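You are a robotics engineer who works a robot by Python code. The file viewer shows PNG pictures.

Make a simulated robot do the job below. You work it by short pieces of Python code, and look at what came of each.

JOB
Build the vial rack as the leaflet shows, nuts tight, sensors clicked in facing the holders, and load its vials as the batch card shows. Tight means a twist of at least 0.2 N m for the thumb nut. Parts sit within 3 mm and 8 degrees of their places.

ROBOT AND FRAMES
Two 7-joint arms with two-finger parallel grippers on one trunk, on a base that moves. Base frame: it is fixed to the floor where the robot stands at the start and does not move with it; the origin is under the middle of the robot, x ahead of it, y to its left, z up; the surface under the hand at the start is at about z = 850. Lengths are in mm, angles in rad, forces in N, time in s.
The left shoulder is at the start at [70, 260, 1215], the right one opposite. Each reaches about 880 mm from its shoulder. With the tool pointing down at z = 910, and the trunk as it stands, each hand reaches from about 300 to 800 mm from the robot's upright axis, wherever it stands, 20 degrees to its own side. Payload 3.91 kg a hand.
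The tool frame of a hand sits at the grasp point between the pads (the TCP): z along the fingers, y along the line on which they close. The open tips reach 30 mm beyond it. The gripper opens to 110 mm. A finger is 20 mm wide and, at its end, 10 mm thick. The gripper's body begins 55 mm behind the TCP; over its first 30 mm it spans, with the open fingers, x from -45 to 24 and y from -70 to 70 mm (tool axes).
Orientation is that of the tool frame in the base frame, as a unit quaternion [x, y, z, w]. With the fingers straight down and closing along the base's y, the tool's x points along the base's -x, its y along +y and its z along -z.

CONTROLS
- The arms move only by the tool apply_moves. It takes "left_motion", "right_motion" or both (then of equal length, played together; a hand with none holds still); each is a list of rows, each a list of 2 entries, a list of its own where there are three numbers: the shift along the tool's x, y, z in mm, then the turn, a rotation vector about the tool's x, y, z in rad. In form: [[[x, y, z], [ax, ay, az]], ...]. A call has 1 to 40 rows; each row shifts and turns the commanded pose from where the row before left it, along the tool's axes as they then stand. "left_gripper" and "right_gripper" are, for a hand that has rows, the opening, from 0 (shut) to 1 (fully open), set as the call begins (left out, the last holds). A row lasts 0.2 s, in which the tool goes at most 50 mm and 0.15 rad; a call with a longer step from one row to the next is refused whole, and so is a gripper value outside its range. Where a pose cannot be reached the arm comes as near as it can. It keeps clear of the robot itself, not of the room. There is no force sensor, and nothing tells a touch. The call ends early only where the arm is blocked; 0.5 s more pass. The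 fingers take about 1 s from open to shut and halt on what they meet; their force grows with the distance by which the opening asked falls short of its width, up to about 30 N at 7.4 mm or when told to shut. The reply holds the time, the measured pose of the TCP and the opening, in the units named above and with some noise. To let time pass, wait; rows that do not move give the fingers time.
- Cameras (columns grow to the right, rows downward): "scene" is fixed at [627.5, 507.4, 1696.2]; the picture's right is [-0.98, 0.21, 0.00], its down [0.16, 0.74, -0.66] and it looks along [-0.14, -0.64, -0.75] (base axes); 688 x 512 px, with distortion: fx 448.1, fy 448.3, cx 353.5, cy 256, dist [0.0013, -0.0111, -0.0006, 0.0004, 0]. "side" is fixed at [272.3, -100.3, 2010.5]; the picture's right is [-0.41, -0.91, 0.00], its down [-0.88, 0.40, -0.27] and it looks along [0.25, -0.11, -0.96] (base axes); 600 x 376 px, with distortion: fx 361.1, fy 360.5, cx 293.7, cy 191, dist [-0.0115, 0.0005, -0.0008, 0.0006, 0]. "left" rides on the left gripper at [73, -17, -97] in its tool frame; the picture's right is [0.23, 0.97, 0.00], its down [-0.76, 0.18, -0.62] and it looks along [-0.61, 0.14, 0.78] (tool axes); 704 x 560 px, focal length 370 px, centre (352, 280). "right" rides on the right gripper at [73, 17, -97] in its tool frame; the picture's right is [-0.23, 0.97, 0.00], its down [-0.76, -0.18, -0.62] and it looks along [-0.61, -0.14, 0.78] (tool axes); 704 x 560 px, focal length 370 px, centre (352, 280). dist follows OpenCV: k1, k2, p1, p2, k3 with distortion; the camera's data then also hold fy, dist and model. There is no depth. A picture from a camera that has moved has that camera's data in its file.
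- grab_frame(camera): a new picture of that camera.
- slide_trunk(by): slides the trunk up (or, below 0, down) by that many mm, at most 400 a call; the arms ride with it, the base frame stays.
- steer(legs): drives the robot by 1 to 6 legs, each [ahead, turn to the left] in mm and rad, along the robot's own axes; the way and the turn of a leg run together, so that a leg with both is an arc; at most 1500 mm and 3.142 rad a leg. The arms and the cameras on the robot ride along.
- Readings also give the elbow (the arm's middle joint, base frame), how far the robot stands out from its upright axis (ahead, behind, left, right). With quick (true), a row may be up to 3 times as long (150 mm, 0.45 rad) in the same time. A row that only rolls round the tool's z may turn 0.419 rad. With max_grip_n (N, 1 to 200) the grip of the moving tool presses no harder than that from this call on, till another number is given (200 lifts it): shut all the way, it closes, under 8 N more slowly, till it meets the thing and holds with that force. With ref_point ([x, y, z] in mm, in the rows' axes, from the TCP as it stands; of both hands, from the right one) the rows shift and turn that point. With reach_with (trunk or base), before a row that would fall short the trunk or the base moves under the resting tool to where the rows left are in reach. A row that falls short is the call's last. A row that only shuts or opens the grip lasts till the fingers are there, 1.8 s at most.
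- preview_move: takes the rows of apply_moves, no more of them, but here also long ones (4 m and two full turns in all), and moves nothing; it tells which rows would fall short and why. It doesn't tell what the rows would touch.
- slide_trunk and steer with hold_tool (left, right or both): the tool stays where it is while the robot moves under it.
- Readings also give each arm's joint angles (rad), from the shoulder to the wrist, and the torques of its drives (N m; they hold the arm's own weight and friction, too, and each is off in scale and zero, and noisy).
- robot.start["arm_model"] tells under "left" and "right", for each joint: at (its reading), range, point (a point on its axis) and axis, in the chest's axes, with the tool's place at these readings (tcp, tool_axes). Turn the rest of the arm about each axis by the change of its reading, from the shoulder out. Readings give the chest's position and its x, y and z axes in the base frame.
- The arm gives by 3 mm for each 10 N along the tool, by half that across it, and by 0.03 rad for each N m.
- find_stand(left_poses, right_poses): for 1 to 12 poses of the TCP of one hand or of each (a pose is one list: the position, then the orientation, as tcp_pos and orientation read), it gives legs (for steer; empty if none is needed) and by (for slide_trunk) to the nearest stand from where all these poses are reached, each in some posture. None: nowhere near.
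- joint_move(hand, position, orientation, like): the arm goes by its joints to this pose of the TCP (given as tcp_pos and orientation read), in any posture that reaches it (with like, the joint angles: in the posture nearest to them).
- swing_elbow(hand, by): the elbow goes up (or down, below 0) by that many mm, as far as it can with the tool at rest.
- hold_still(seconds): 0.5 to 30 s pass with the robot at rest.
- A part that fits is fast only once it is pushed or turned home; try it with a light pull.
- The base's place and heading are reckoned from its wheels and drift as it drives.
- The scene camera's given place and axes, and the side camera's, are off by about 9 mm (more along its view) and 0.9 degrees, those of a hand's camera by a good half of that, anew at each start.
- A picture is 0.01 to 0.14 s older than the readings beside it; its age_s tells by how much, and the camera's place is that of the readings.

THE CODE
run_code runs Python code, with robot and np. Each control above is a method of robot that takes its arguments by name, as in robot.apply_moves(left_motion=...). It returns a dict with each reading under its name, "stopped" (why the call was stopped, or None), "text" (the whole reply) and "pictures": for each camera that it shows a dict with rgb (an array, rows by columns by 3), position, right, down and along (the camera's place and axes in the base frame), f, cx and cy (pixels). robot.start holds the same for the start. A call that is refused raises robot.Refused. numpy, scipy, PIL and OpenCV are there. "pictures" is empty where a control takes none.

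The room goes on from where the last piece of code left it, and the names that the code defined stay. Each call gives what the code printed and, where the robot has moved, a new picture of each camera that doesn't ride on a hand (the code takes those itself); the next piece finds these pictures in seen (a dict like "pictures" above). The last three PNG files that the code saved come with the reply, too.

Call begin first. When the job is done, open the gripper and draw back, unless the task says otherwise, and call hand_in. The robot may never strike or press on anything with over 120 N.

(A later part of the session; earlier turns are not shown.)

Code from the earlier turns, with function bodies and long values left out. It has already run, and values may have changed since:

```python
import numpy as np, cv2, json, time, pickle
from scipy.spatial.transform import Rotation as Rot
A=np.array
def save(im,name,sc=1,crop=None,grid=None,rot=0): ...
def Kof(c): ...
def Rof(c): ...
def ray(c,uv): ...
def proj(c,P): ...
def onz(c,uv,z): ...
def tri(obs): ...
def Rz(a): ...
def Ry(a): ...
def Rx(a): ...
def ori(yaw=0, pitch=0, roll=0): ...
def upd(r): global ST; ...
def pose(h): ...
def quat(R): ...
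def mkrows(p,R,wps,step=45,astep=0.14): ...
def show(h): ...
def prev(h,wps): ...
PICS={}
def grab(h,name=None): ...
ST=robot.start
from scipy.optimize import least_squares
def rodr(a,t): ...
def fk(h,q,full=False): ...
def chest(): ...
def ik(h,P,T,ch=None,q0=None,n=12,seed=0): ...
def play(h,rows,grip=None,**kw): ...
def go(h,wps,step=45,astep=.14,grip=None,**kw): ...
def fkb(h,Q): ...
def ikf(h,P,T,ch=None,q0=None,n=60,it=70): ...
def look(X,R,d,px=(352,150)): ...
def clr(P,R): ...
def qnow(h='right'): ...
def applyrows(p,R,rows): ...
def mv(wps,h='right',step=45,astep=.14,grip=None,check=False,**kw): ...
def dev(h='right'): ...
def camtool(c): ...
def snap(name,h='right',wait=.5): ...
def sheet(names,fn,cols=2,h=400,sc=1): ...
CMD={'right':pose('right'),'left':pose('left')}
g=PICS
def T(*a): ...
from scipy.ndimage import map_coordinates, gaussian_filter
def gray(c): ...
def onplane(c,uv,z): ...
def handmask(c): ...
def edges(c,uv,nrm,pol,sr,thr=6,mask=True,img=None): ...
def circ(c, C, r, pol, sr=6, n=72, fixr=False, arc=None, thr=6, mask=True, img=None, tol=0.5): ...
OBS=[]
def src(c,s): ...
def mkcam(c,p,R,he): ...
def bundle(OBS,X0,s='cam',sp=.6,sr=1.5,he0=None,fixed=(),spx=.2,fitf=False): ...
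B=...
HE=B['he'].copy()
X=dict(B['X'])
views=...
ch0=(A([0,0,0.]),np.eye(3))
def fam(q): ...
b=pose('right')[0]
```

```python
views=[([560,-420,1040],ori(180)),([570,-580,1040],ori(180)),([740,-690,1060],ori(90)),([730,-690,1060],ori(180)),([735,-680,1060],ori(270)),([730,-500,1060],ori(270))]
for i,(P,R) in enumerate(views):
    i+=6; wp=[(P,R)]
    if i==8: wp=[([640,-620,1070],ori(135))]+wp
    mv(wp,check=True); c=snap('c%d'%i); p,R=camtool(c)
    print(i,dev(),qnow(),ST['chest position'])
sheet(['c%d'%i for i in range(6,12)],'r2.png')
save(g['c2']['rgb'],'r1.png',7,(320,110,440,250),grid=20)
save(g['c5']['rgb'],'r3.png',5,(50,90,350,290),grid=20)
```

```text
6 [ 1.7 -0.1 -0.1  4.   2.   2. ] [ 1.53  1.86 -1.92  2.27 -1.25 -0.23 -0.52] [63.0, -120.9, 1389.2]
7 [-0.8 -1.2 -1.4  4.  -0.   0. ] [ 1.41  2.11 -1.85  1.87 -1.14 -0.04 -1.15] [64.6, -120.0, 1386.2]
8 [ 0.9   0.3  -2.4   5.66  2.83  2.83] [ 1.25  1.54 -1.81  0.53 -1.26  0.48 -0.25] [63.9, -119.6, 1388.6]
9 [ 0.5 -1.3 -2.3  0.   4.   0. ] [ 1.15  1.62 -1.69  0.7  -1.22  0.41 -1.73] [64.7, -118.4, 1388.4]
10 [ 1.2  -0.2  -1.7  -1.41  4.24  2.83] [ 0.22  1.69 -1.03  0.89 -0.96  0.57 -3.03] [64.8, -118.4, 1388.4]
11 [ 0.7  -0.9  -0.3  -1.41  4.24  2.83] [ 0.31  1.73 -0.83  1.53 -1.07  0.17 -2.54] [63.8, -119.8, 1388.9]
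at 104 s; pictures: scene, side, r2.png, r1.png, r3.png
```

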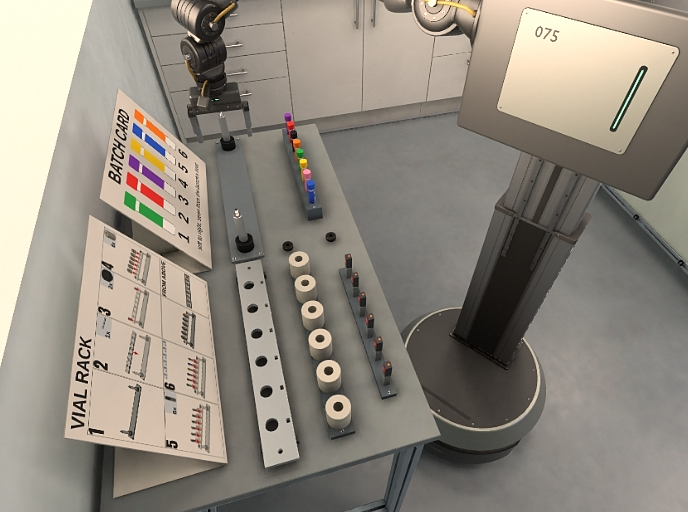

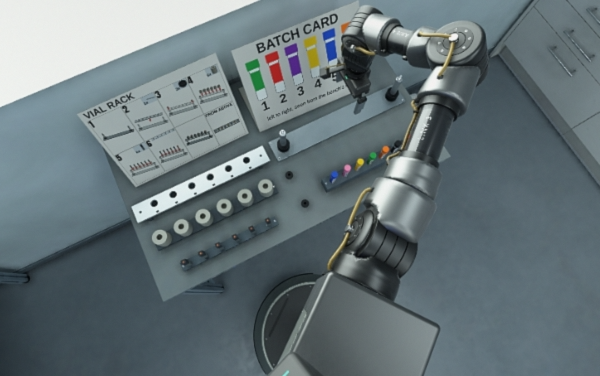

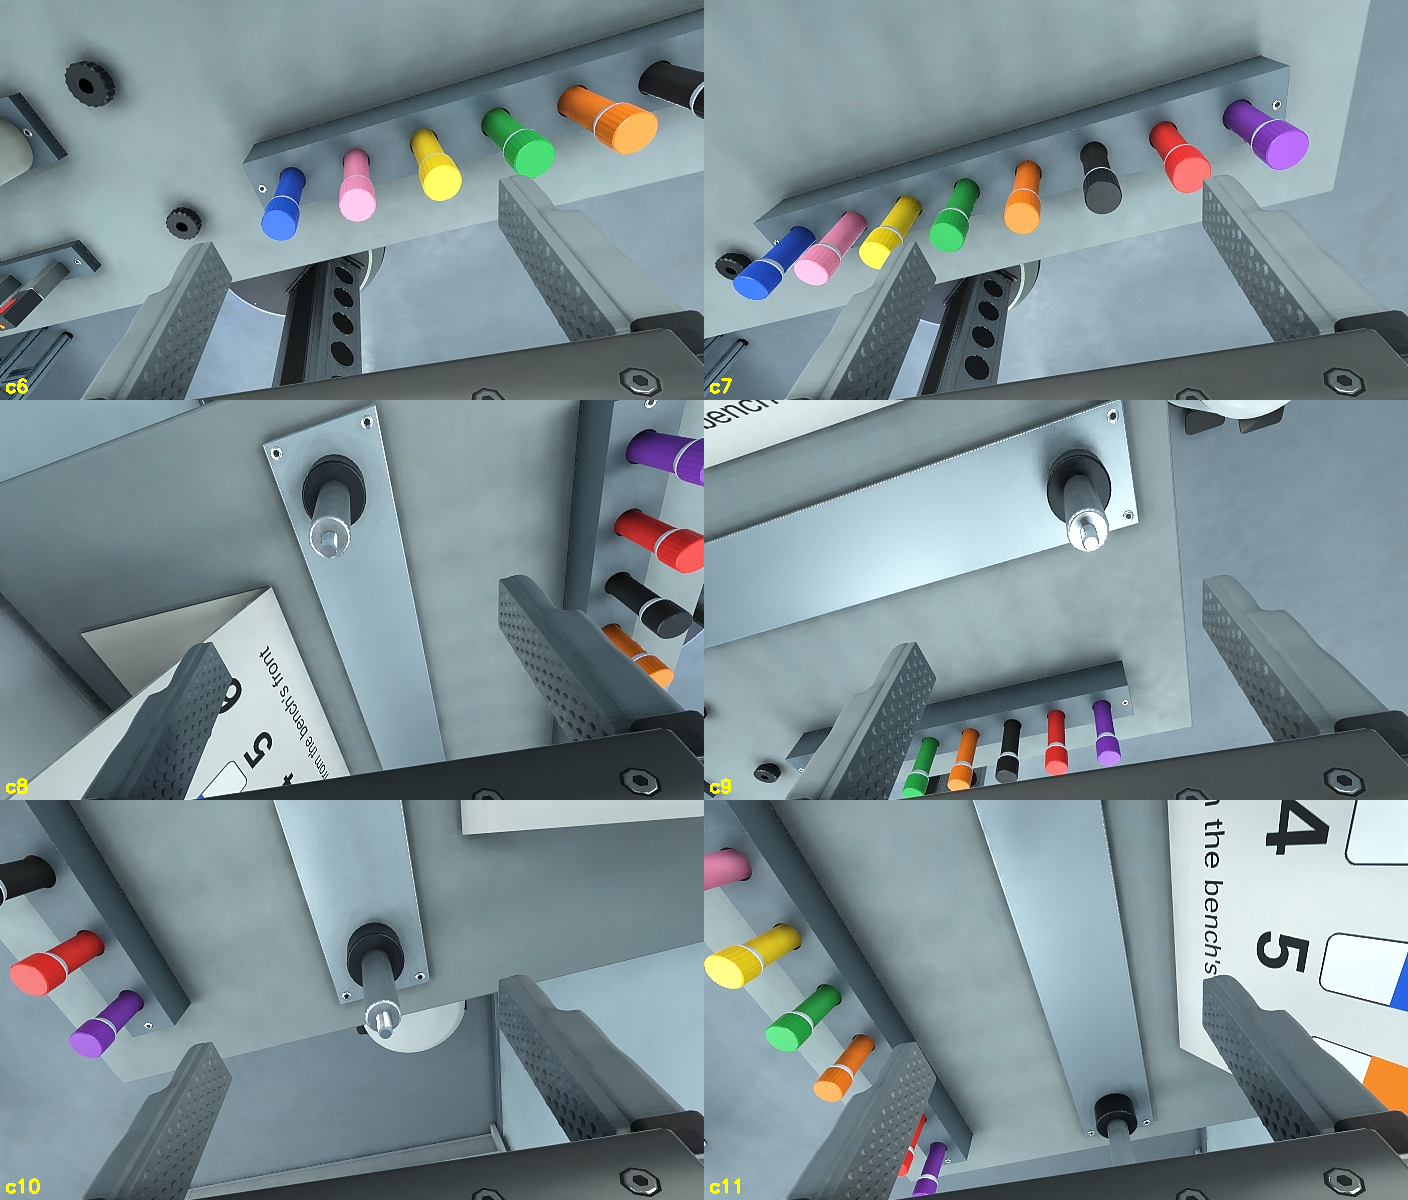

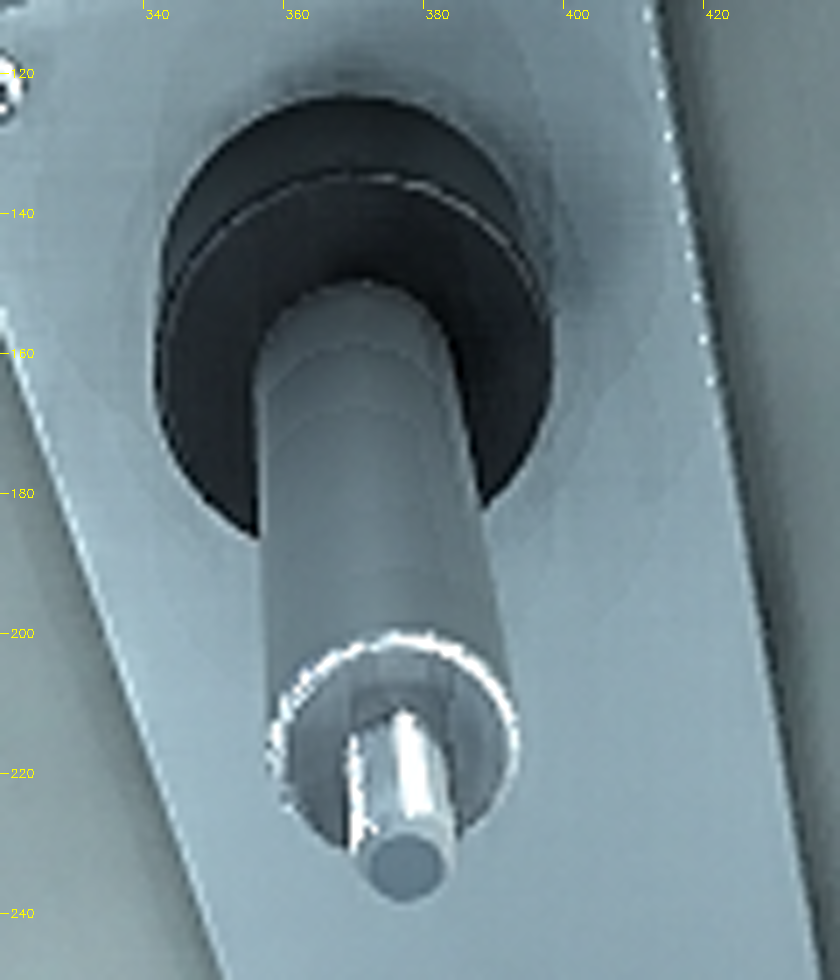

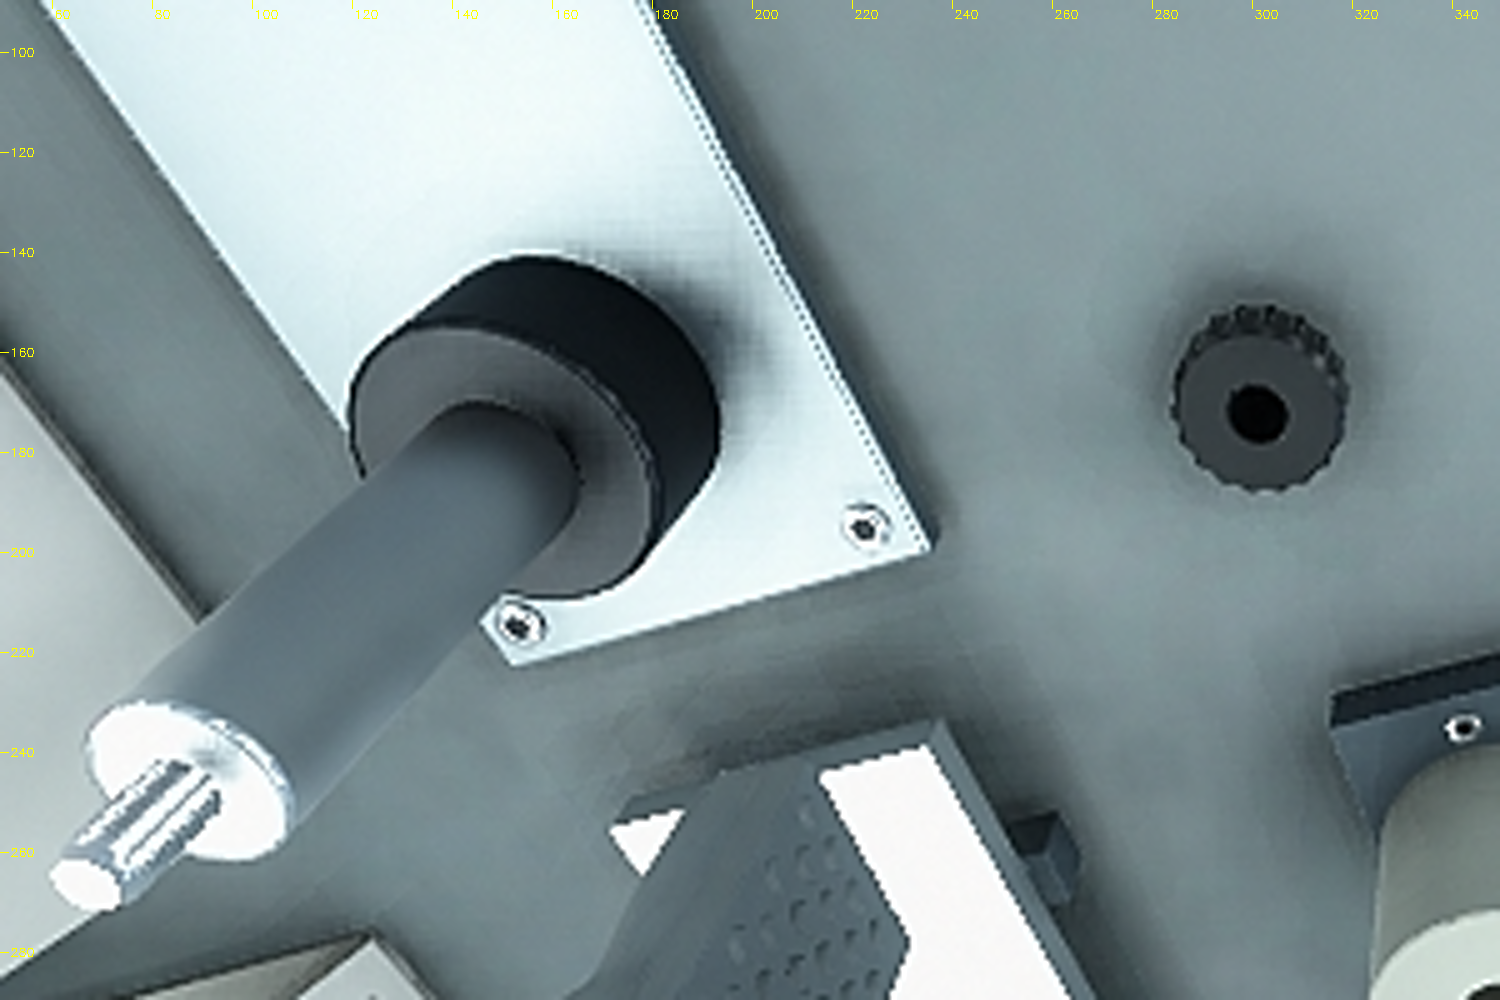

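```python
def cam(n,s='avg'):
    c=PICS[n] if isinstance(n,str) else n
    if 'fit' in c and s=='avg': return mkcam(c,*c['fit'],HE)
    gray(c); handmask(c); return mkcam(c,*src(c,s),HE)
def T(*a): return tri([(cam(n),uv) for n,uv in a])
I={}
for k,a in dict(
 tL=[('c2',(377.3,233.3)),('c5',(66.5,266.5))], pL=[('c2',(376,217)),('c5',(86.5,246.5))],
 tR=[('c8',(329,152)),('c9',(386,144)),('c10',(386,234))],
 sLf=[('c2',(318,122)),('c3',(335,154)),('c4',(406,156)),('c5',(222.3,195))], sLb=[('c2',(401,97)),('c3',(308,67)),('c4',(331,177)),('c5',(153,215))],
 sRf=[('c8',(367,22)),('c9',(424,115)),('c10',(346,196))], sRb=[('c8',(276,53)),('c9',(408,15)),('c10',(420,176))],
 n1=[('c2',(235,153)),('c5',(301,172)),('c6',(86,86))], n2=[('c2',(116,192)),('c5',(447,129)),('c6',(181,225))],
 blue=[('c6',(279,224)),('c7',(47,286))],pink=[('c6',(357,205)),('c7',(108,270))],yellow=[('c6',(442,183)),('c7',(172,254))],green=[('c6',(535,159)),('c7',(243,237))],orange=[('c6',(635,133)),('c7',(318,217))],black=[('c7',(398,197)),('c9',(303,375))],red=[('c7',(487,175)),('c10',(28,179))],purple=[('c7',(583,149)),('c10',(86,244))]).items():
    P,e=T(*a); I[k]=P; print(k,P,e)
def crops(items,fn,half=22,sc=10,cols=3,marks=None):
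    ims=[]
    for n,P in items:
        c=cam(n); uv=proj(c,P) if len(P)==3 else A(P,float); x0,y0=int(round(uv[0]))-half,int(round(uv[1]))-half
        im=np.pad(c['rgb'],((200,200),(200,200),(0,0)))[y0+200:y0+200+2*half,x0+200:x0+200+2*half]
        im=cv2.resize(im,None,fx=sc,fy=sc,interpolation=cv2.INTER_CUBIC); st=10 if half<45 else 20
        for x in range((x0//st+1)*st,x0+2*half,st):
            Xp=int((x-x0+.5)*sc); cv2.line(im,(Xp,0),(Xp,8),(255,255,0),1); cv2.putText(im,str(x),(Xp+2,18),0,.4,(255,255,0),1)
        for y in range((y0//st+1)*st,y0+2*half,st):
            Yp=int((y-y0+.5)*sc); cv2.line(im,(0,Yp),(8,Yp),(255,255,0),1); cv2.putText(im,str(y),(10,Yp+4),0,.4,(255,255,0),1)
        if marks is not None:
            for q in proj(c,marks).reshape(-1,2):
                if np.isfinite(q).all() and abs(q).max()<3000: cv2.circle(im,(int((q[0]-x0+.5)*sc),int((q[1]-y0+.5)*sc)),1,(255,0,0),-1)
        cv2.putText(im,n if isinstance(n,str) else '',(5,im.shape[0]-6),0,.6,(255,255,0),2); im[-1]=255; im[:,-1]=255; ims.append(im)
    while len(ims)%cols: ims.append(ims[0]*0)
    save(np.vstack([np.hstack(ims[i:i+cols]) for i in range(0,len(ims),cols)]),fn)
def ring(C,r,n=24): 
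    th=np.linspace(0,2*np.pi,n,endpoint=False); return A(C)+r*np.c_[np.cos(th),np.sin(th),0*th]
crops([(n,I['tL']-[0,0,8]) for n in('c2','c3','c4','c5')]+[(n,I['tR']-[0,0,8]) for n in('c8','c9','c10')],'r1.png',half=26,sc=8,cols=4,marks=np.vstack([ring(I['tL'],2.8),ring(I['tR'],2.8),ring(I['pL'],10),ring(I['tR']+I['pL']-I['tL'],10)]))
```

```text
tL [ 728.4  -280.71  987.77] [0.21 0.21]
pL [ 728.52 -280.83  969.57] [0.32 0.32]
tR [ 747.17 -709.77  989.49] [0.84 0.89 0.31]
sLf [ 694.82 -250.07  861.49] [0.37 0.55 0.87 0.55]
sLb [ 758.72 -247.28  862.06] [0.84 0.83 0.82 0.4 ]
sRf [ 716.87 -743.21  862.72] [0.84 1.18 0.61]
sRb [ 780.68 -740.2   862.15] [0.64 0.91 0.37]
n1 [ 625.58 -255.84  867.55] [0.18 0.63 0.59]
n2 [ 515.62 -262.86  868.69] [0.45 0.63 1.04]
blue [ 541.34 -372.02  952.1 ] [0.05 0.05]
pink [ 543.05 -418.24  951.96] [0.36 0.36]
yellow [ 545.82 -464.87  953.68] [0.21 0.21]
green [ 547.79 -511.54  954.32] [0.13 0.13]
orange [ 550.21 -557.44  954.6 ] [0.03 0.03]
black [ 549.87 -602.87  951.1 ] [0.37 0.37]
red [ 554.01 -648.36  955.48] [0.33 0.33]
purple [ 556.76 -694.22  955.43] [0.32 0.32]
at 104 s; pictures: r1.png
```

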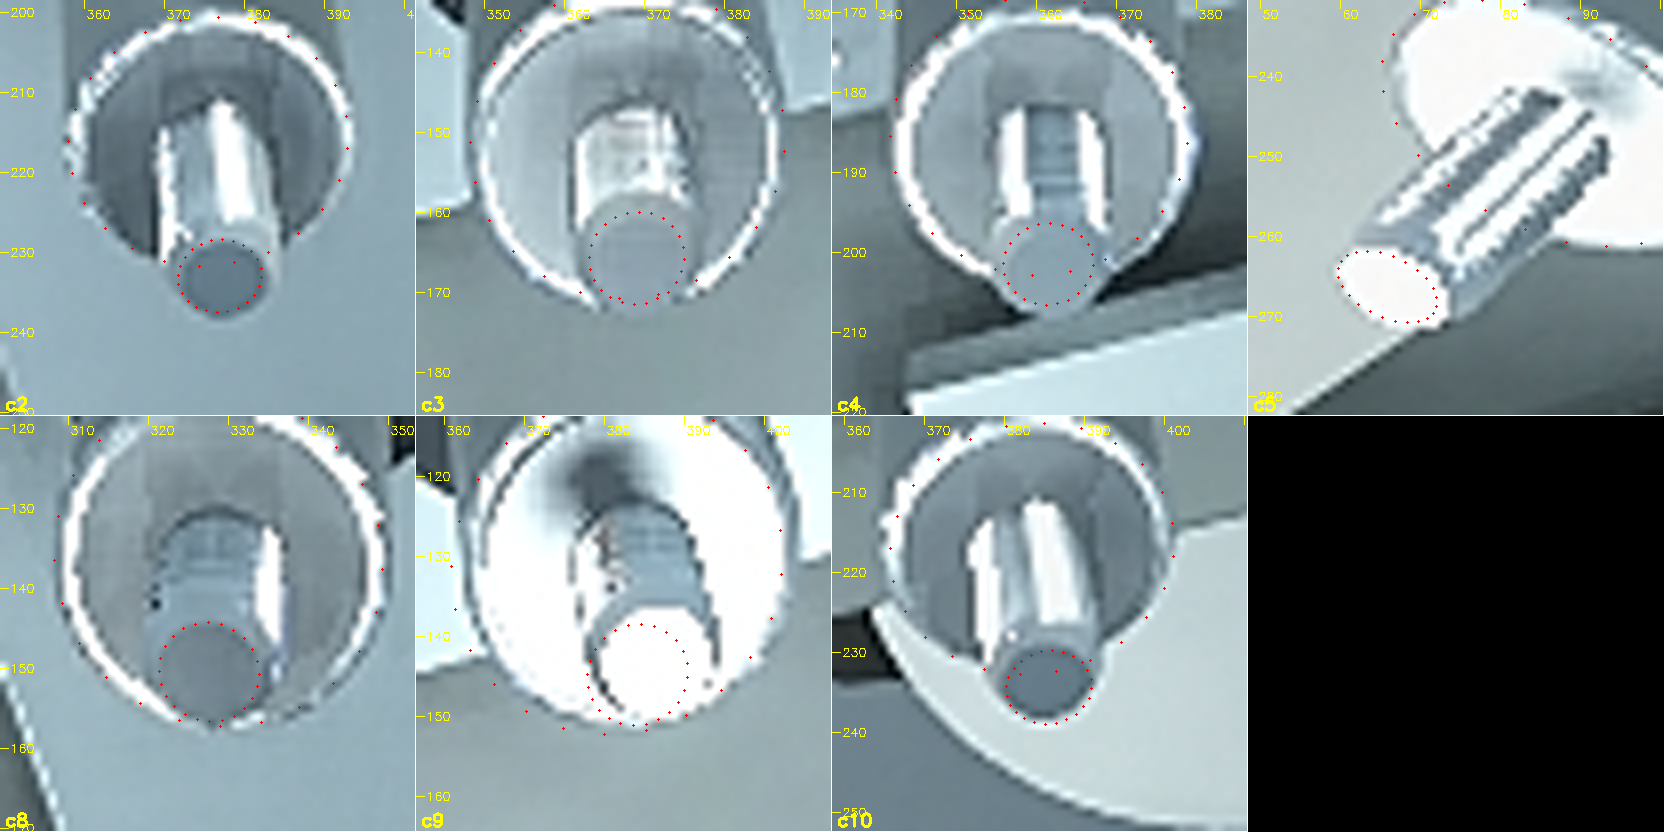

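```python
X.update(I)
VI=['blue','pink','yellow','green','orange','black','red','purple']
F2={k:(X[k],r,1) for k,r in [('h%d'%i,12.1) for i in range(1,7)]+[('e0',4.45),('e1',4.45),('n1',4.3),('n2',4.3)]}
F2.update({'H%d'%i:(X['H%d'%i],9,1) for i in range(1,7)})
def screw(c,P,rad=3.6):
    # centre of a bright screw head with dark socket
    uv=proj(c,P); d=np.linalg.norm(P-c['position'])
    if not(12<uv[0]<692 and 12<uv[1]<540) or (P-c['position'])@c['along']<50 or handmask(c)[int(uv[1]),int(uv[0])]==0 or d>380: return None
    G=gray(c); best=None; a=ring([0,0,0],2.6,16); b=np.vstack([ring([0,0,0],.9,8),[[0,0,0]]]); a=proj(c,P+a)-uv; b=proj(c,P+b)-uv
    for st,rg in((.5,5),(.1,.6)):
        s=np.arange(-rg,rg+.01,st); Q=uv+np.stack(np.meshgrid(s,s),-1).reshape(-1,2)
        f=lambda o:map_coordinates(G,[Q[:,None,1]+o[:,1],Q[:,None,0]+o[:,0]],order=1).mean(1)
        sc=f(a)-f(b); uv=Q[sc.argmax()]
    return uv if sc.max()>60 else None
OB2=[]
for n in ['b8','b9']+['c%d'%i for i in range(12)]:
    c=cam(n); out=[]
    for k,(C,r,pol) in F2.items():
        if n[0]=='b' and k[0]!='n': continue
        o=circ(c,C,r,pol,4,thr=5)
        if o and o[2]>.75 and abs(o[1]-r)<.5: OB2.append((n,k,o[4])); out.append((k,round(o[1],1)))
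    for k in('sLf','sLb','sRf','sRb'):
        uv=screw(c,X[k])
        if uv is not None: OB2.append((n,k,uv)); out.append(k)
    for k in VI:
        o=circ(c,X[k],10,0,4,thr=3)
        if o and o[2]>.6: OB2.append((n,k,o[4])); out.append((k,round(o[1],1)))
    print(n,*out)
OB2+=[('c2','tL',(377.2,233.2)),('c5','tL',(66.6,266.5)),('c4','tL',(361.6,202)),('c8','tR',(328,150.5)),('c10','tR',(385.3,233.6)),('c9','tR',(385.7,143.8))]
```

```text
b8 ('n1', np.float64(4.8)) sLf
b9 ('n1', np.float64(4.4)) ('n2', np.float64(4.4)) sLf sLb
c0 ('h4', np.float64(12.2)) ('h5', np.float64(12.1)) ('h6', np.float64(12.0)) ('e1', np.float64(4.0)) ('H3', np.float64(9.1)) ('H4', np.float64(9.0)) ('H5', np.float64(9.0)) ('H6', np.float64(8.8)) ('blue', np.float64(9.5))
c1 ('h5', np.float64(12.2)) ('H4', np.float64(9.0)) ('H5', np.float64(9.0)) ('H6', np.float64(9.0)) sLf
c2 ('e1', np.float64(4.4)) ('n1', np.float64(4.7)) ('n2', np.float64(4.6)) ('H6', np.float64(9.1)) sLf sLb ('pink', np.float64(10.3))
c3 ('h4', np.float64(12.1)) ('h5', np.float64(12.1)) ('h6', np.float64(12.1)) ('e1', np.float64(4.4)) ('n1', np.float64(4.6)) ('n2', np.float64(4.5)) ('H3', np.float64(8.9)) ('H6', np.float64(9.0)) sLf sLb
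c4 ('h5', np.float64(11.9)) ('h6', np.float64(12.0)) ('e1', np.float64(4.3)) ('n1', np.float64(4.7)) ('n2', np.float64(4.7)) ('H5', np.float64(8.9)) sLf sLb
c5 ('h5', np.float64(12.0)) ('n1', np.float64(4.5)) ('n2', np.float64(4.6)) ('H5', np.float64(8.9)) ('H6', np.float64(9.0)) sLf sLb
c6 ('n1', np.float64(4.5)) ('n2', np.float64(4.6)) ('blue', np.float64(10.1)) ('pink', np.float64(10.1)) ('yellow', np.float64(10.0)) ('orange', np.float64(10.0))
c7 ('n2', np.float64(4.1)) ('blue', np.float64(10.1)) ('pink', np.float64(10.1)) ('green', np.float64(9.8)) ('orange', np.float64(9.6)) ('black', np.float64(10.1)) ('purple', np.float64(9.9))
c8 sRf sRb ('black', np.float64(10.2))
c9 ('n2', np.float64(3.9)) sRf sRb
c10 sRf sRb ('red', np.float64(9.2))
c11 ('yellow', np.float64(10.0))
at 104 s; pictures: none, as the robot has not moved
```

```python
ALL=[o[:3] for o in OBS]+OB2
cnt={}
for o in ALL: cnt[o[1]]=cnt.get(o[1],0)+1
ALL=[o for o in ALL if cnt[o[1]]>1]
B=bundle(ALL,X,'avg'); print(B['he'],B['sd'],'rms',B['rms'],B['mx'])
print([(k,np.round(r,1)) for k,r in B['res'] if abs(r).max()>.5])
for k,v in B['X'].items(): print(k,v)
for v,d in B['d'].items():
    p,R=B['cams'][v]['tool']; pc,Rc=PICS[v]['cmd']
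    print(v,d,'  vs cmd',np.r_[p-pc,1000*Rot.from_matrix(R@Rc.T).as_rotvec()])
```

```text
[ 1.49 -0.31  0.75 -0.57  1.87  6.38  0.  ] [0.19 0.18 1.14 0.58 0.6  0.64 3.  ] rms 0.12336497327101988 0.4164230285566646
[]
h1 [713.76 184.18 874.5 ]
h2 [716.74 118.32 874.53]
h3 [719.77  52.48 874.39]
h4 [722.81 -13.35 874.32]
h5 [725.86 -79.24 874.22]
h6 [ 728.89 -145.14  874.2 ]
e0 [704.74 233.71 875.86]
e1 [ 724.22 -195.41  874.19]
H1 [591.27 193.54 911.57]
H2 [594.51 121.76 911.39]
H3 [597.81  49.93 911.36]
H4 [601.06 -21.93 911.29]
H5 [604.33 -93.83 911.28]
H6 [ 607.65 -165.77  911.21]
tL [ 728.13 -280.45  985.97]
pL [ 728.52 -280.83  969.57]
tR [ 747.19 -709.89  986.93]
sLf [ 694.6  -249.84  860.04]
sLb [ 758.49 -246.9   860.17]
sRf [ 716.84 -743.19  861.2 ]
sRb [ 780.57 -740.32  861.37]
n1 [ 625.4  -255.94  866.36]
n2 [ 514.63 -262.96  866.46]
blue [ 541.76 -372.88  953.35]
pink [ 543.85 -418.92  953.58]
yellow [ 546.04 -465.    953.7 ]
green [ 547.79 -511.54  954.32]
orange [ 550.48 -556.65  954.36]
black [ 551.79 -602.58  953.38]
red [ 554.01 -648.36  955.48]
purple [ 556.76 -694.22  955.43]
b0 [-0.44  0.78 -0.11  0.53  0.31  0.73]   vs cmd [ 1.69  0.48  0.13 -0.74  2.28  1.56]
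b1 [ 0.69 -0.12 -0.37 -0.04 -0.24 -0.4 ]   vs cmd [0.96 0.19 1.2  0.3  1.24 2.48]
b10 [ 0.27 -0.83 -0.29 -0.17  0.41  0.25]   vs cmd [0.02 0.23 1.16 1.52 1.85 3.34]
b11 [-0.2  -0.28 -0.59  0.34  0.49 -0.25]   vs cmd [-1.15  0.88  2.18  2.03  0.44  3.42]
b2 [-0.68  0.06  0.91  0.65 -0.07  1.05]   vs cmd [ 0.62  0.12 -0.15  0.63  2.09  2.68]
b3 [ 0.58  0.33 -0.04 -0.08  0.25  0.48]   vs cmd [ 0.35 -0.8   1.43 -0.19  2.89  2.84]
b4 [ 0.03  0.02  0.98  0.52 -0.22  0.25]   vs cmd [-0.73  0.67  2.31 -0.83  2.18  2.49]
b5 [-0.83 -0.23 -0.71 -0.29  0.63 -0.9 ]   vs cmd [ 0.73 -0.7   0.97  0.51  1.99  1.62]
b6 [ 0.49  0.38  0.16  0.43 -0.27  0.73]   vs cmd [ 0.8  -1.58  1.24  1.71  4.98  3.1 ]
b7 [ 0.24 -0.46  0.73  0.44 -0.54 -1.46]   vs cmd [ 0.51 -2.12  0.19  3.18  4.94  2.05]
b8 [ 0.35  0.12 -0.08  0.52 -0.35 -0.07]   vs cmd [ 0.52 -2.41  0.64  2.17  4.61  3.11]
b9 [-0.09  0.29 -0.44  0.89 -0.26  0.02]   vs cmd [ 1.2  -0.72  0.38  0.59  0.94  4.75]
c0 [-0.15 -0.03  0.11 -1.45 -0.21 -0.83]   vs cmd [ 0.69 -0.33  0.17  1.52  4.5   1.64]
c1 [ 0.11 -0.   -0.09 -0.81  0.01 -0.15]   vs cmd [ 0.15 -1.27  0.61  4.36 -0.51  1.61]
c10 [ 0.16 -0.15 -0.17 -0.93 -1.02  0.18]   vs cmd [ 1.16 -0.39 -1.76 -1.43  1.31  4.71]
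c11 [ 0.01 -0.09  0.01 -0.06  0.01  0.11]   vs cmd [ 0.99 -1.11 -0.41 -1.53  3.25  4.65]
c2 [-0.25  0.27 -0.29  0.47  0.47  0.11]   vs cmd [ 1.65 -1.35 -0.39  5.85  4.54  1.59]
c3 [ 0.24  0.18  0.34  0.5  -0.07  0.8 ]   vs cmd [ 1.16 -0.64  0.23  4.11  0.82  2.22]
c4 [-0.42 -0.34  0.65 -1.23  0.38  1.31]   vs cmd [ 0.89 -0.38 -0.11 -1.64  2.42  2.73]
c5 [ 0.23  0.15 -0.41  1.33  0.2  -0.13]   vs cmd [ 0.59 -0.89  0.23 -0.39  1.88  2.46]
c6 [-0.39 -0.33 -0.17 -1.2   0.01 -0.02]   vs cmd [ 1.42 -0.42 -0.07  2.36  1.21  0.71]
c7 [ 0.09  0.22  0.3   0.27 -0.28 -1.93]   vs cmd [-0.37 -1.34 -0.84  3.79  0.25 -0.75]
c8 [-0.03 -0.43  0.08 -0.87  1.15  0.09]   vs cmd [ 0.95 -0.56 -1.66  6.28  5.35  3.28]
c9 [-0.08  0.48 -0.14  1.05 -0.5  -0.27]   vs cmd [ 0.66 -0.49 -2.08  0.87  3.74 -0.2 ]
at 104 s; pictures: none, as the robot has not moved
```

```python
HE=B['he'].copy(); X=dict(B['X'])
for v,c in B['cams'].items(): PICS[v]['fit']=c['tool']
vs=list(B['cams'])
def resG(x):
    G=Rot.from_rotvec(x[3:]/1000).as_matrix(); out=[]
    for v in vs:
        p,R=PICS[v]['fit']; pc,Rc=PICS[v]['cmd']; o=A([680,-250,1030.])
        out.append(np.r_[p-(G@(pc-o)+o+x[:3]),.4*1000*Rot.from_matrix(R@(G@Rc).T).as_rotvec()])
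    return A(out)
s=least_squares(lambda x:resG(x).ravel(),np.zeros(6)); print(s.x, resG(s.x).std(0)*[1,1,1,2.5,2.5,2.5]); 
G=Rot.from_rotvec(s.x[3:]/1000).as_matrix(); o=A([680,-250,1030.]); Gx=s.x
CMD['right']=(G@(CMD['right'][0]-o)+o+s.x[:3],G@CMD['right'][1])
# bench frame: EX away from robot, EY to the left
YAW=2.6; EX=Rz(YAW)[:,0]; EY=Rz(YAW)[:,1]; EZ=A([0,0,1.])
PC=(X['h3']+X['h4'])/2
def line(c,P0,P1,nw,pol,sr=5,n=40,thr=5,img=None):
    # edge along P0-P1, offsets (mm) along world direction nw; pol=+1: brighter towards +nw
    t=np.linspace(0,1,n)[:,None]; W=A(P0)*(1-t)+A(P1)*t; uv=proj(c,W); tg=proj(c,W+.001*(A(P1)-P0))-uv
    nr=np.c_[tg[:,1],-tg[:,0]]; nr/=np.linalg.norm(nr,axis=1)[:,None]; k=((proj(c,W+.1*A(nw))-uv)*nr).sum(1)/.1; nr*=np.sign(k)[:,None]
    P,ok=edges(c,uv,nr,pol,sr,thr,True,img); ok&=(W-c['position'])@c['along']>30
    return t[ok,0],(((P-uv)*nr).sum(1)/abs(k))[ok]
def ortho(n,C,w,h,z=None,ppm=8,ex=None,ey=None):
    c=cam(n) if not(isinstance(n,dict) and 'tool' in n) else n; ex=-EY if ex is None else ex; ey=-EX if ey is None else ey
    u,v=np.meshgrid((np.arange(w*ppm)+.5)/ppm-w/2,(np.arange(h*ppm)+.5)/ppm-h/2)
    uv=proj(c,A(C)+u[...,None]*ex+v[...,None]*ey).astype(np.float32)
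    im=cv2.remap(c['rgb'],uv[...,0],uv[...,1],cv2.INTER_CUBIC)
    for a in range(-int(w/2)//10*10,int(w/2)+1,10):
        x=int((a+w/2)*ppm); cv2.line(im,(x,0),(x,8),(255,0,0),1); cv2.putText(im,str(a),(x+2,18),0,.4,(255,0,0),1)
    for a in range(-int(h/2)//10*10,int(h/2)+1,10):
        y=int((a+h/2)*ppm); cv2.line(im,(0,y),(8,y),(255,0,0),1); cv2.putText(im,str(a),(10,y+4),0,.4,(255,0,0),1)
    return im
save(np.vstack([ortho('b2',X['h6']-20*EY,140,90),ortho('b8',X['h5']+EY*20,140,90)]),'r1.png')
for n in('b0','b1','b2','b9','b10','b11'):
    c=cam(n); 
    for off,sg in((26,1),(-40,-1)):
        t,d=line(c,PC+off*EX-240*EY,PC+off*EX+240*EY,EX*sg,-1,8,200); print(n,off,len(d),np.median(d)*sg+off,np.percentile(d,[20,80]))
```

```text
[ 0.74 -0.58  0.07  2.02  2.53  1.8 ] [0.74 0.79 0.63 2.19 1.64 1.34]
b0 26 93 23.00616599674918 [-3.07 -2.93]
b0 -40 84 -37.19541442402268 [-2.91 -2.69]
b1 26 124 23.04514390941115 [-3.06 -2.86]
b1 -40 116 -37.29352934567766 [-2.82 -2.58]
b2 26 122 23.094427988264908 [-3.   -2.83]
b2 -40 117 -37.069645024901845 [-3.05 -2.8 ]
b9 26 36 23.045251063738824 [-3.07 -2.82]
b9 -40 64 -37.139488225661076 [-2.98 -2.77]
b10 26 82 23.07650400922536 [-3.06 -2.76]
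b10 -40 113 -37.077098745727056 [-3.05 -2.82]
b11 26 107 22.991345544474914 [-3.14 -2.91]
b11 -40 115 -37.10658754042128 [-2.98 -2.78]
at 104 s; pictures: r1.png
```

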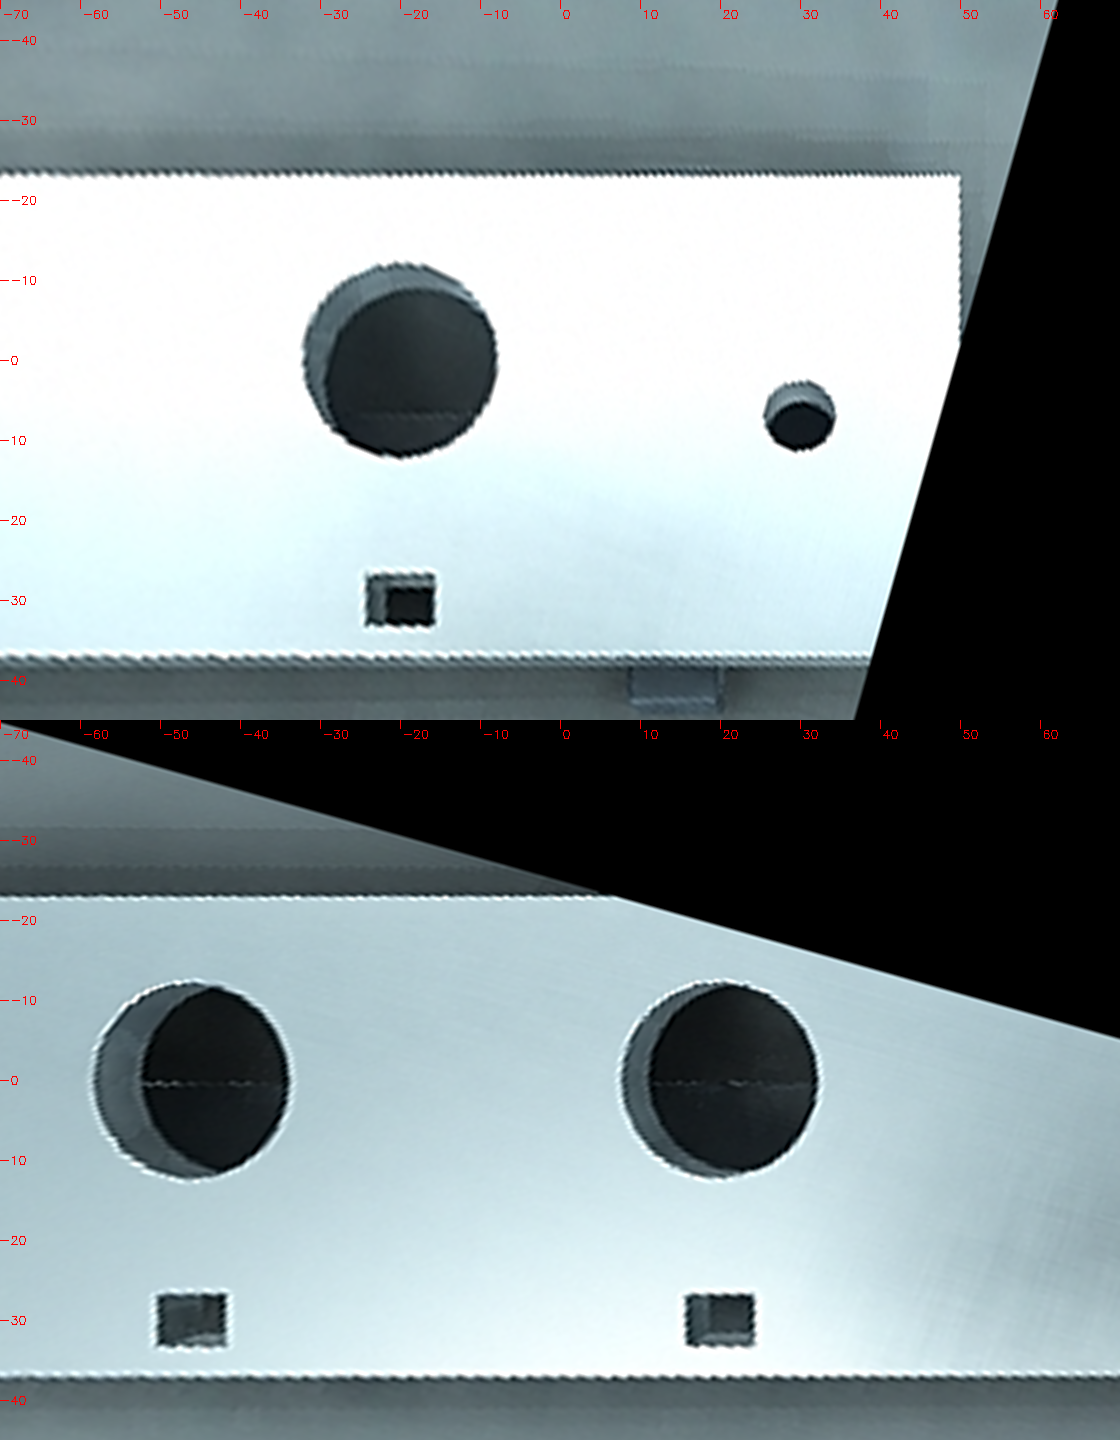

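```python
def locate(n,feats,extra=(),sp=.6,sr=1.3,minin=.55,srch=5,verbose=True):
    c=cam(n); obs=[]; XX={}
    for k,(C,r,pol) in feats.items():
        o=circ(c,C,r,pol,srch,thr=5)
        if o and o[2]>minin and abs(o[1]-r)<.6: obs.append((C,o[4],o[1]/np.linalg.norm(o[0]-c['position']),r,k))
    p0,R0_=src(PICS[n],'avg')
    def mk(x): return p0+x[:3],Rot.from_rotvec(x[3:]/1000).as_matrix()@R0_
    def f(x):
        cc=mkcam({'cx':352.,'cy':280.},*mk(x),HE); r=[x/A([sp]*3+[sr]*3)]
        for C,uv,ang,rr,k in obs: r.append((proj(cc,C)-uv)/.25)
        for C,uv in extra: r.append((proj(cc,C)-uv)/.3)
        return np.concatenate(r)
    s=least_squares(f,np.zeros(6),loss='soft_l1',f_scale=2); PICS[n]['fit']=mk(s.x)
    if verbose: print('locate',n,[o[4] for o in obs],len(extra),'corr',s.x,'res',np.round(abs(s.fun[6:]).max()*.25,2) if len(s.fun)>6 else None)
    return PICS[n]['fit']
def perr(fit,P,R): return np.r_[fit[0]-P,1000*Rot.from_matrix(fit[1]@R.T).as_rotvec()]
def nudge(e,h='right',**kw):
    p,R=CMD[h]; e=np.r_[e,np.zeros(6-len(e))]; return mv([(p+e[:3],Rot.from_rotvec(e[3:]/1000).as_matrix()@R)],h,**kw)
FP={'h%d'%i:(X['h%d'%i],12.1,1) for i in range(1,7)}; FH={'H%d'%i:(X['H%d'%i],9,1) for i in range(1,7)}
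PM=PC-7*EX; print(PM)
RP=ori(90+YAW)
mv([([735,-400,1070],ori(180)),([720,-200,1070],RP),([PM[0],PM[1],1040],RP)],check=True,grip=86/110); show('right')
mv([([PM[0],PM[1],930],RP)],check=True); snap('p0'); show('right')
fit=locate('p0',{**FP,**FH}); print(perr(fit,A([PM[0],PM[1],930]),RP)); save(PICS['p0']['rgb'],'r1.png',2,(0,0,704,420))
```

```text
[714.3   19.25 874.36]
right t 111.0 [ 712.4   21.5 1039.2] yaw/pitch/roll [92.43 -0.08 -0.08] w 85.8 q [ 1.59  0.54 -1.94  1.34 -1.22  0.09  1.46]
right t 112.7 [712.5  21.5 929.8] yaw/pitch/roll [92.27 -0.08 -0.08] w 85.8 q [ 1.38  0.46 -1.97  1.12 -1.06  0.04  1.35]
locate p0 ['h2', 'h3', 'h4', 'H3'] 0 corr [ 0.36 -0.45 -0.69  0.52 -0.83  0.14] res 0.21
[-0.38  1.41 -0.87 -0.78 -2.38 -4.52]
at 113 s; pictures: scene, side, r1.png
```

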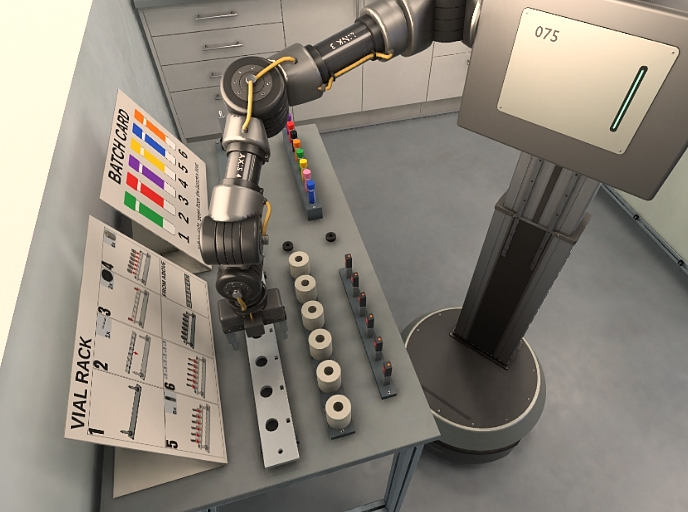

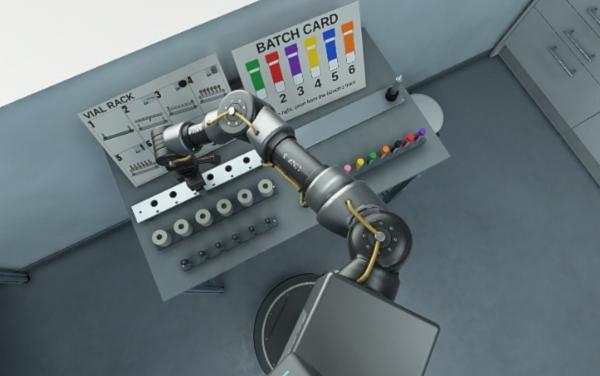

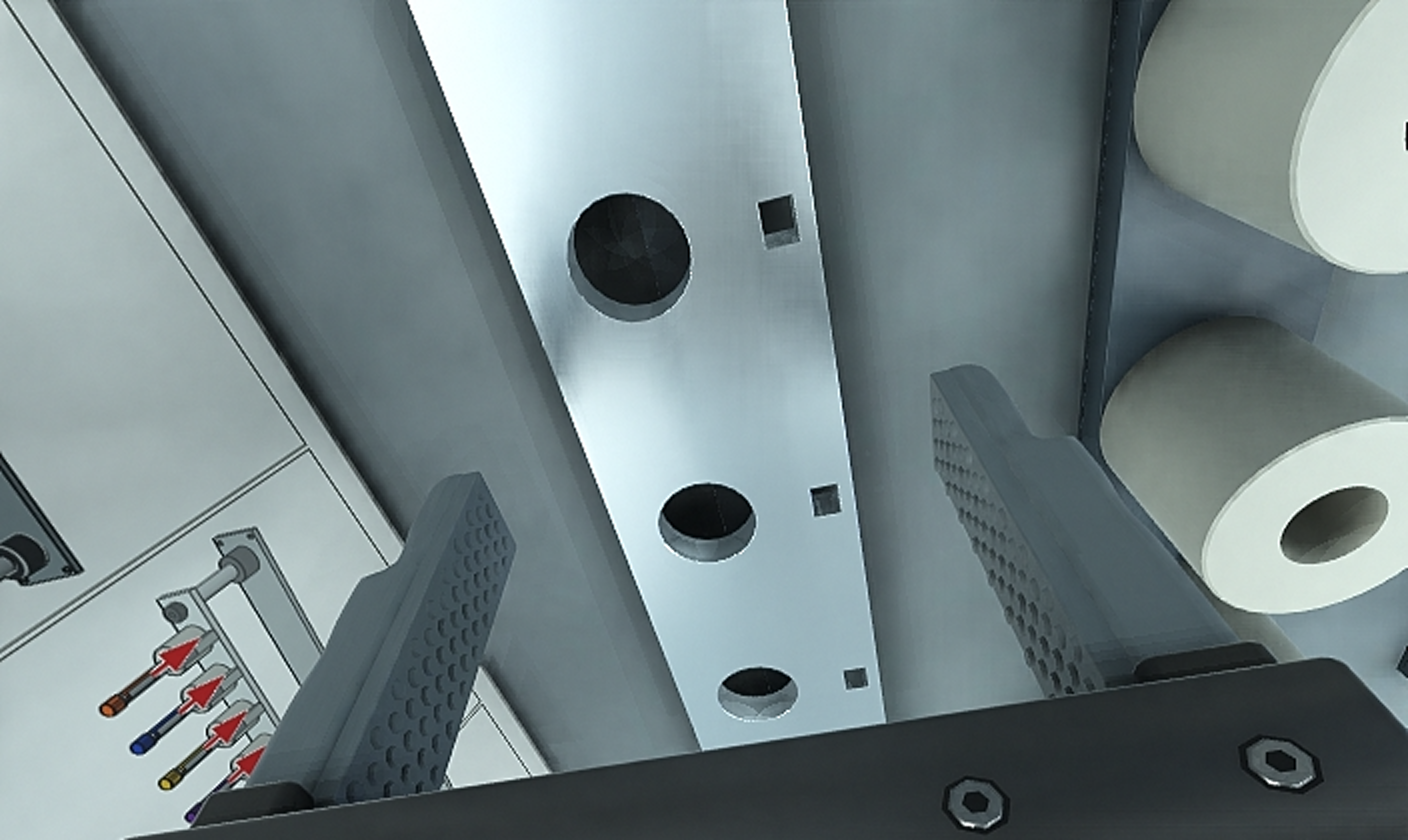

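```python
c=cam('p0'); p,R=c['tool']; w=PICS['p0']['w']/2
def fpts(w): return A([[x,s*w,z] for s in(-1,1) for x in(-10,10) for z in np.arange(30,-31,-5)]+[[x,s*(w+y),30] for s in(-1,1) for x in(-10,0,10) for y in (0,5,10)],float)
M=np.vstack([fpts(w)@R.T+p,ring(X['h3'],12.1),ring(X['h3']-[0,0,8],12.1)])
crops([('p0',(230,265)),('p0',(490,215)),('p0',(355,260))],'r1.png',half=44,sc=6,marks=M)
```

```text
at 113 s; pictures: r1.png
```

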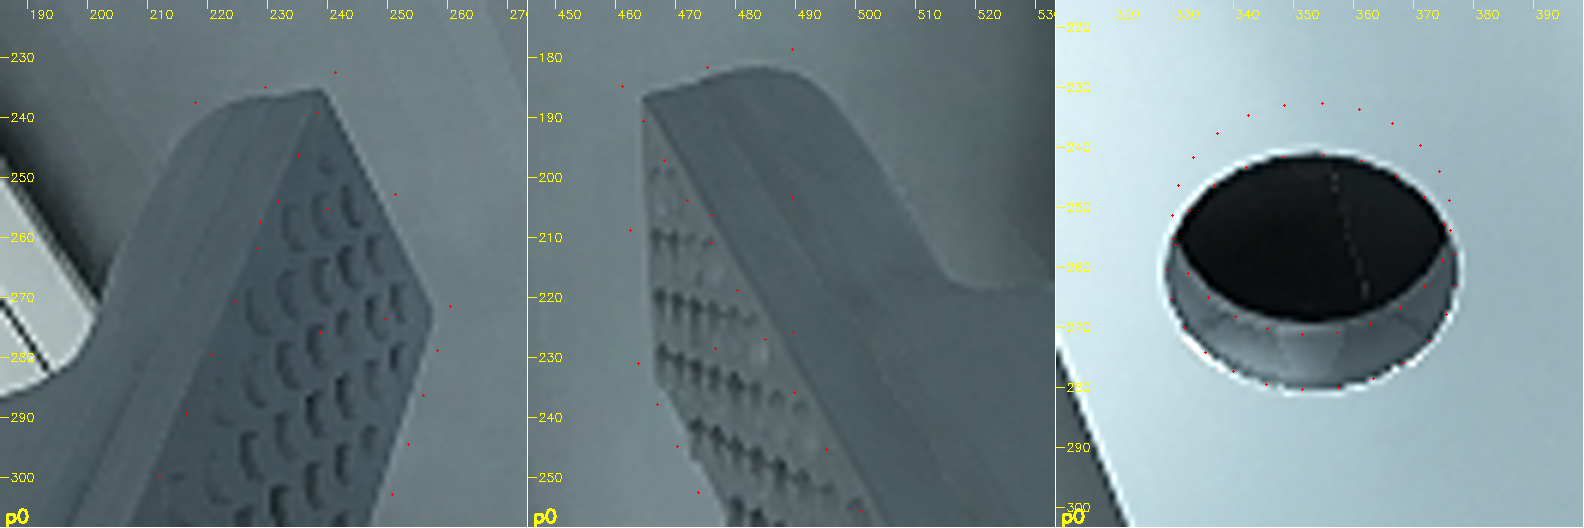

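```python
def grip(w,h='right',n=None,rows=1):
    kw={} if n is None else dict(max_grip_n=n)
    r=upd(robot.apply_moves(**{h+'_motion':[[[0,0,0],[0,0,0]]]*rows,h+'_gripper':float(np.clip(w/110,0,1))},**kw)); return ST[h+'_gripper_width']
e=perr(fit,A([PM[0],PM[1],886]),RP); nudge(-e,step=15)
snap('p1'); fit=locate('p1',{**FP,**FH}); e=perr(fit,A([PM[0],PM[1],886]),RP); print(e)
if abs(e[:2]).max()>.5 or abs(e[3:]).max()>2: nudge(-e)
print(grip(0)); snap('p2'); fit=locate('p2',{**FH},minin=.4); print(dev(),PICS['p2']['tau'])
nudge([0,0,12],step=6); snap('p3'); show('right'); print(dev(),PICS['p3']['tau'])
sheet(['p1','p2','p3'],'r1.png')
```

```text
locate p1 ['h3', 'h4'] 0 corr [ 0.33  0.11  0.12 -0.07 -0.03  0.35] res 0.07
[ 0.24 -0.54  0.54 -1.59 -0.87  3.07]
59.8
locate p2 [] 0 corr [0. 0. 0. 0. 0. 0.] res None
[-0.44  0.73  0.26 -0.93 -4.63  1.25] [25.4   0.33  4.71 -0.6   0.11 -0.19  0.  ]
right t 118.3 [714.1  19.  897.3] yaw/pitch/roll [92.75  0.08 -0.08] w 59.8 q [ 1.32  0.44 -1.97  1.04 -1.01  0.04  1.3 ]
[-0.34  0.63 -1.04 -0.93 -4.63  1.25] [28.32  0.4   6.2  -0.18  0.18 -0.26  0.13]
at 118 s; pictures: scene, side, r1.png
```

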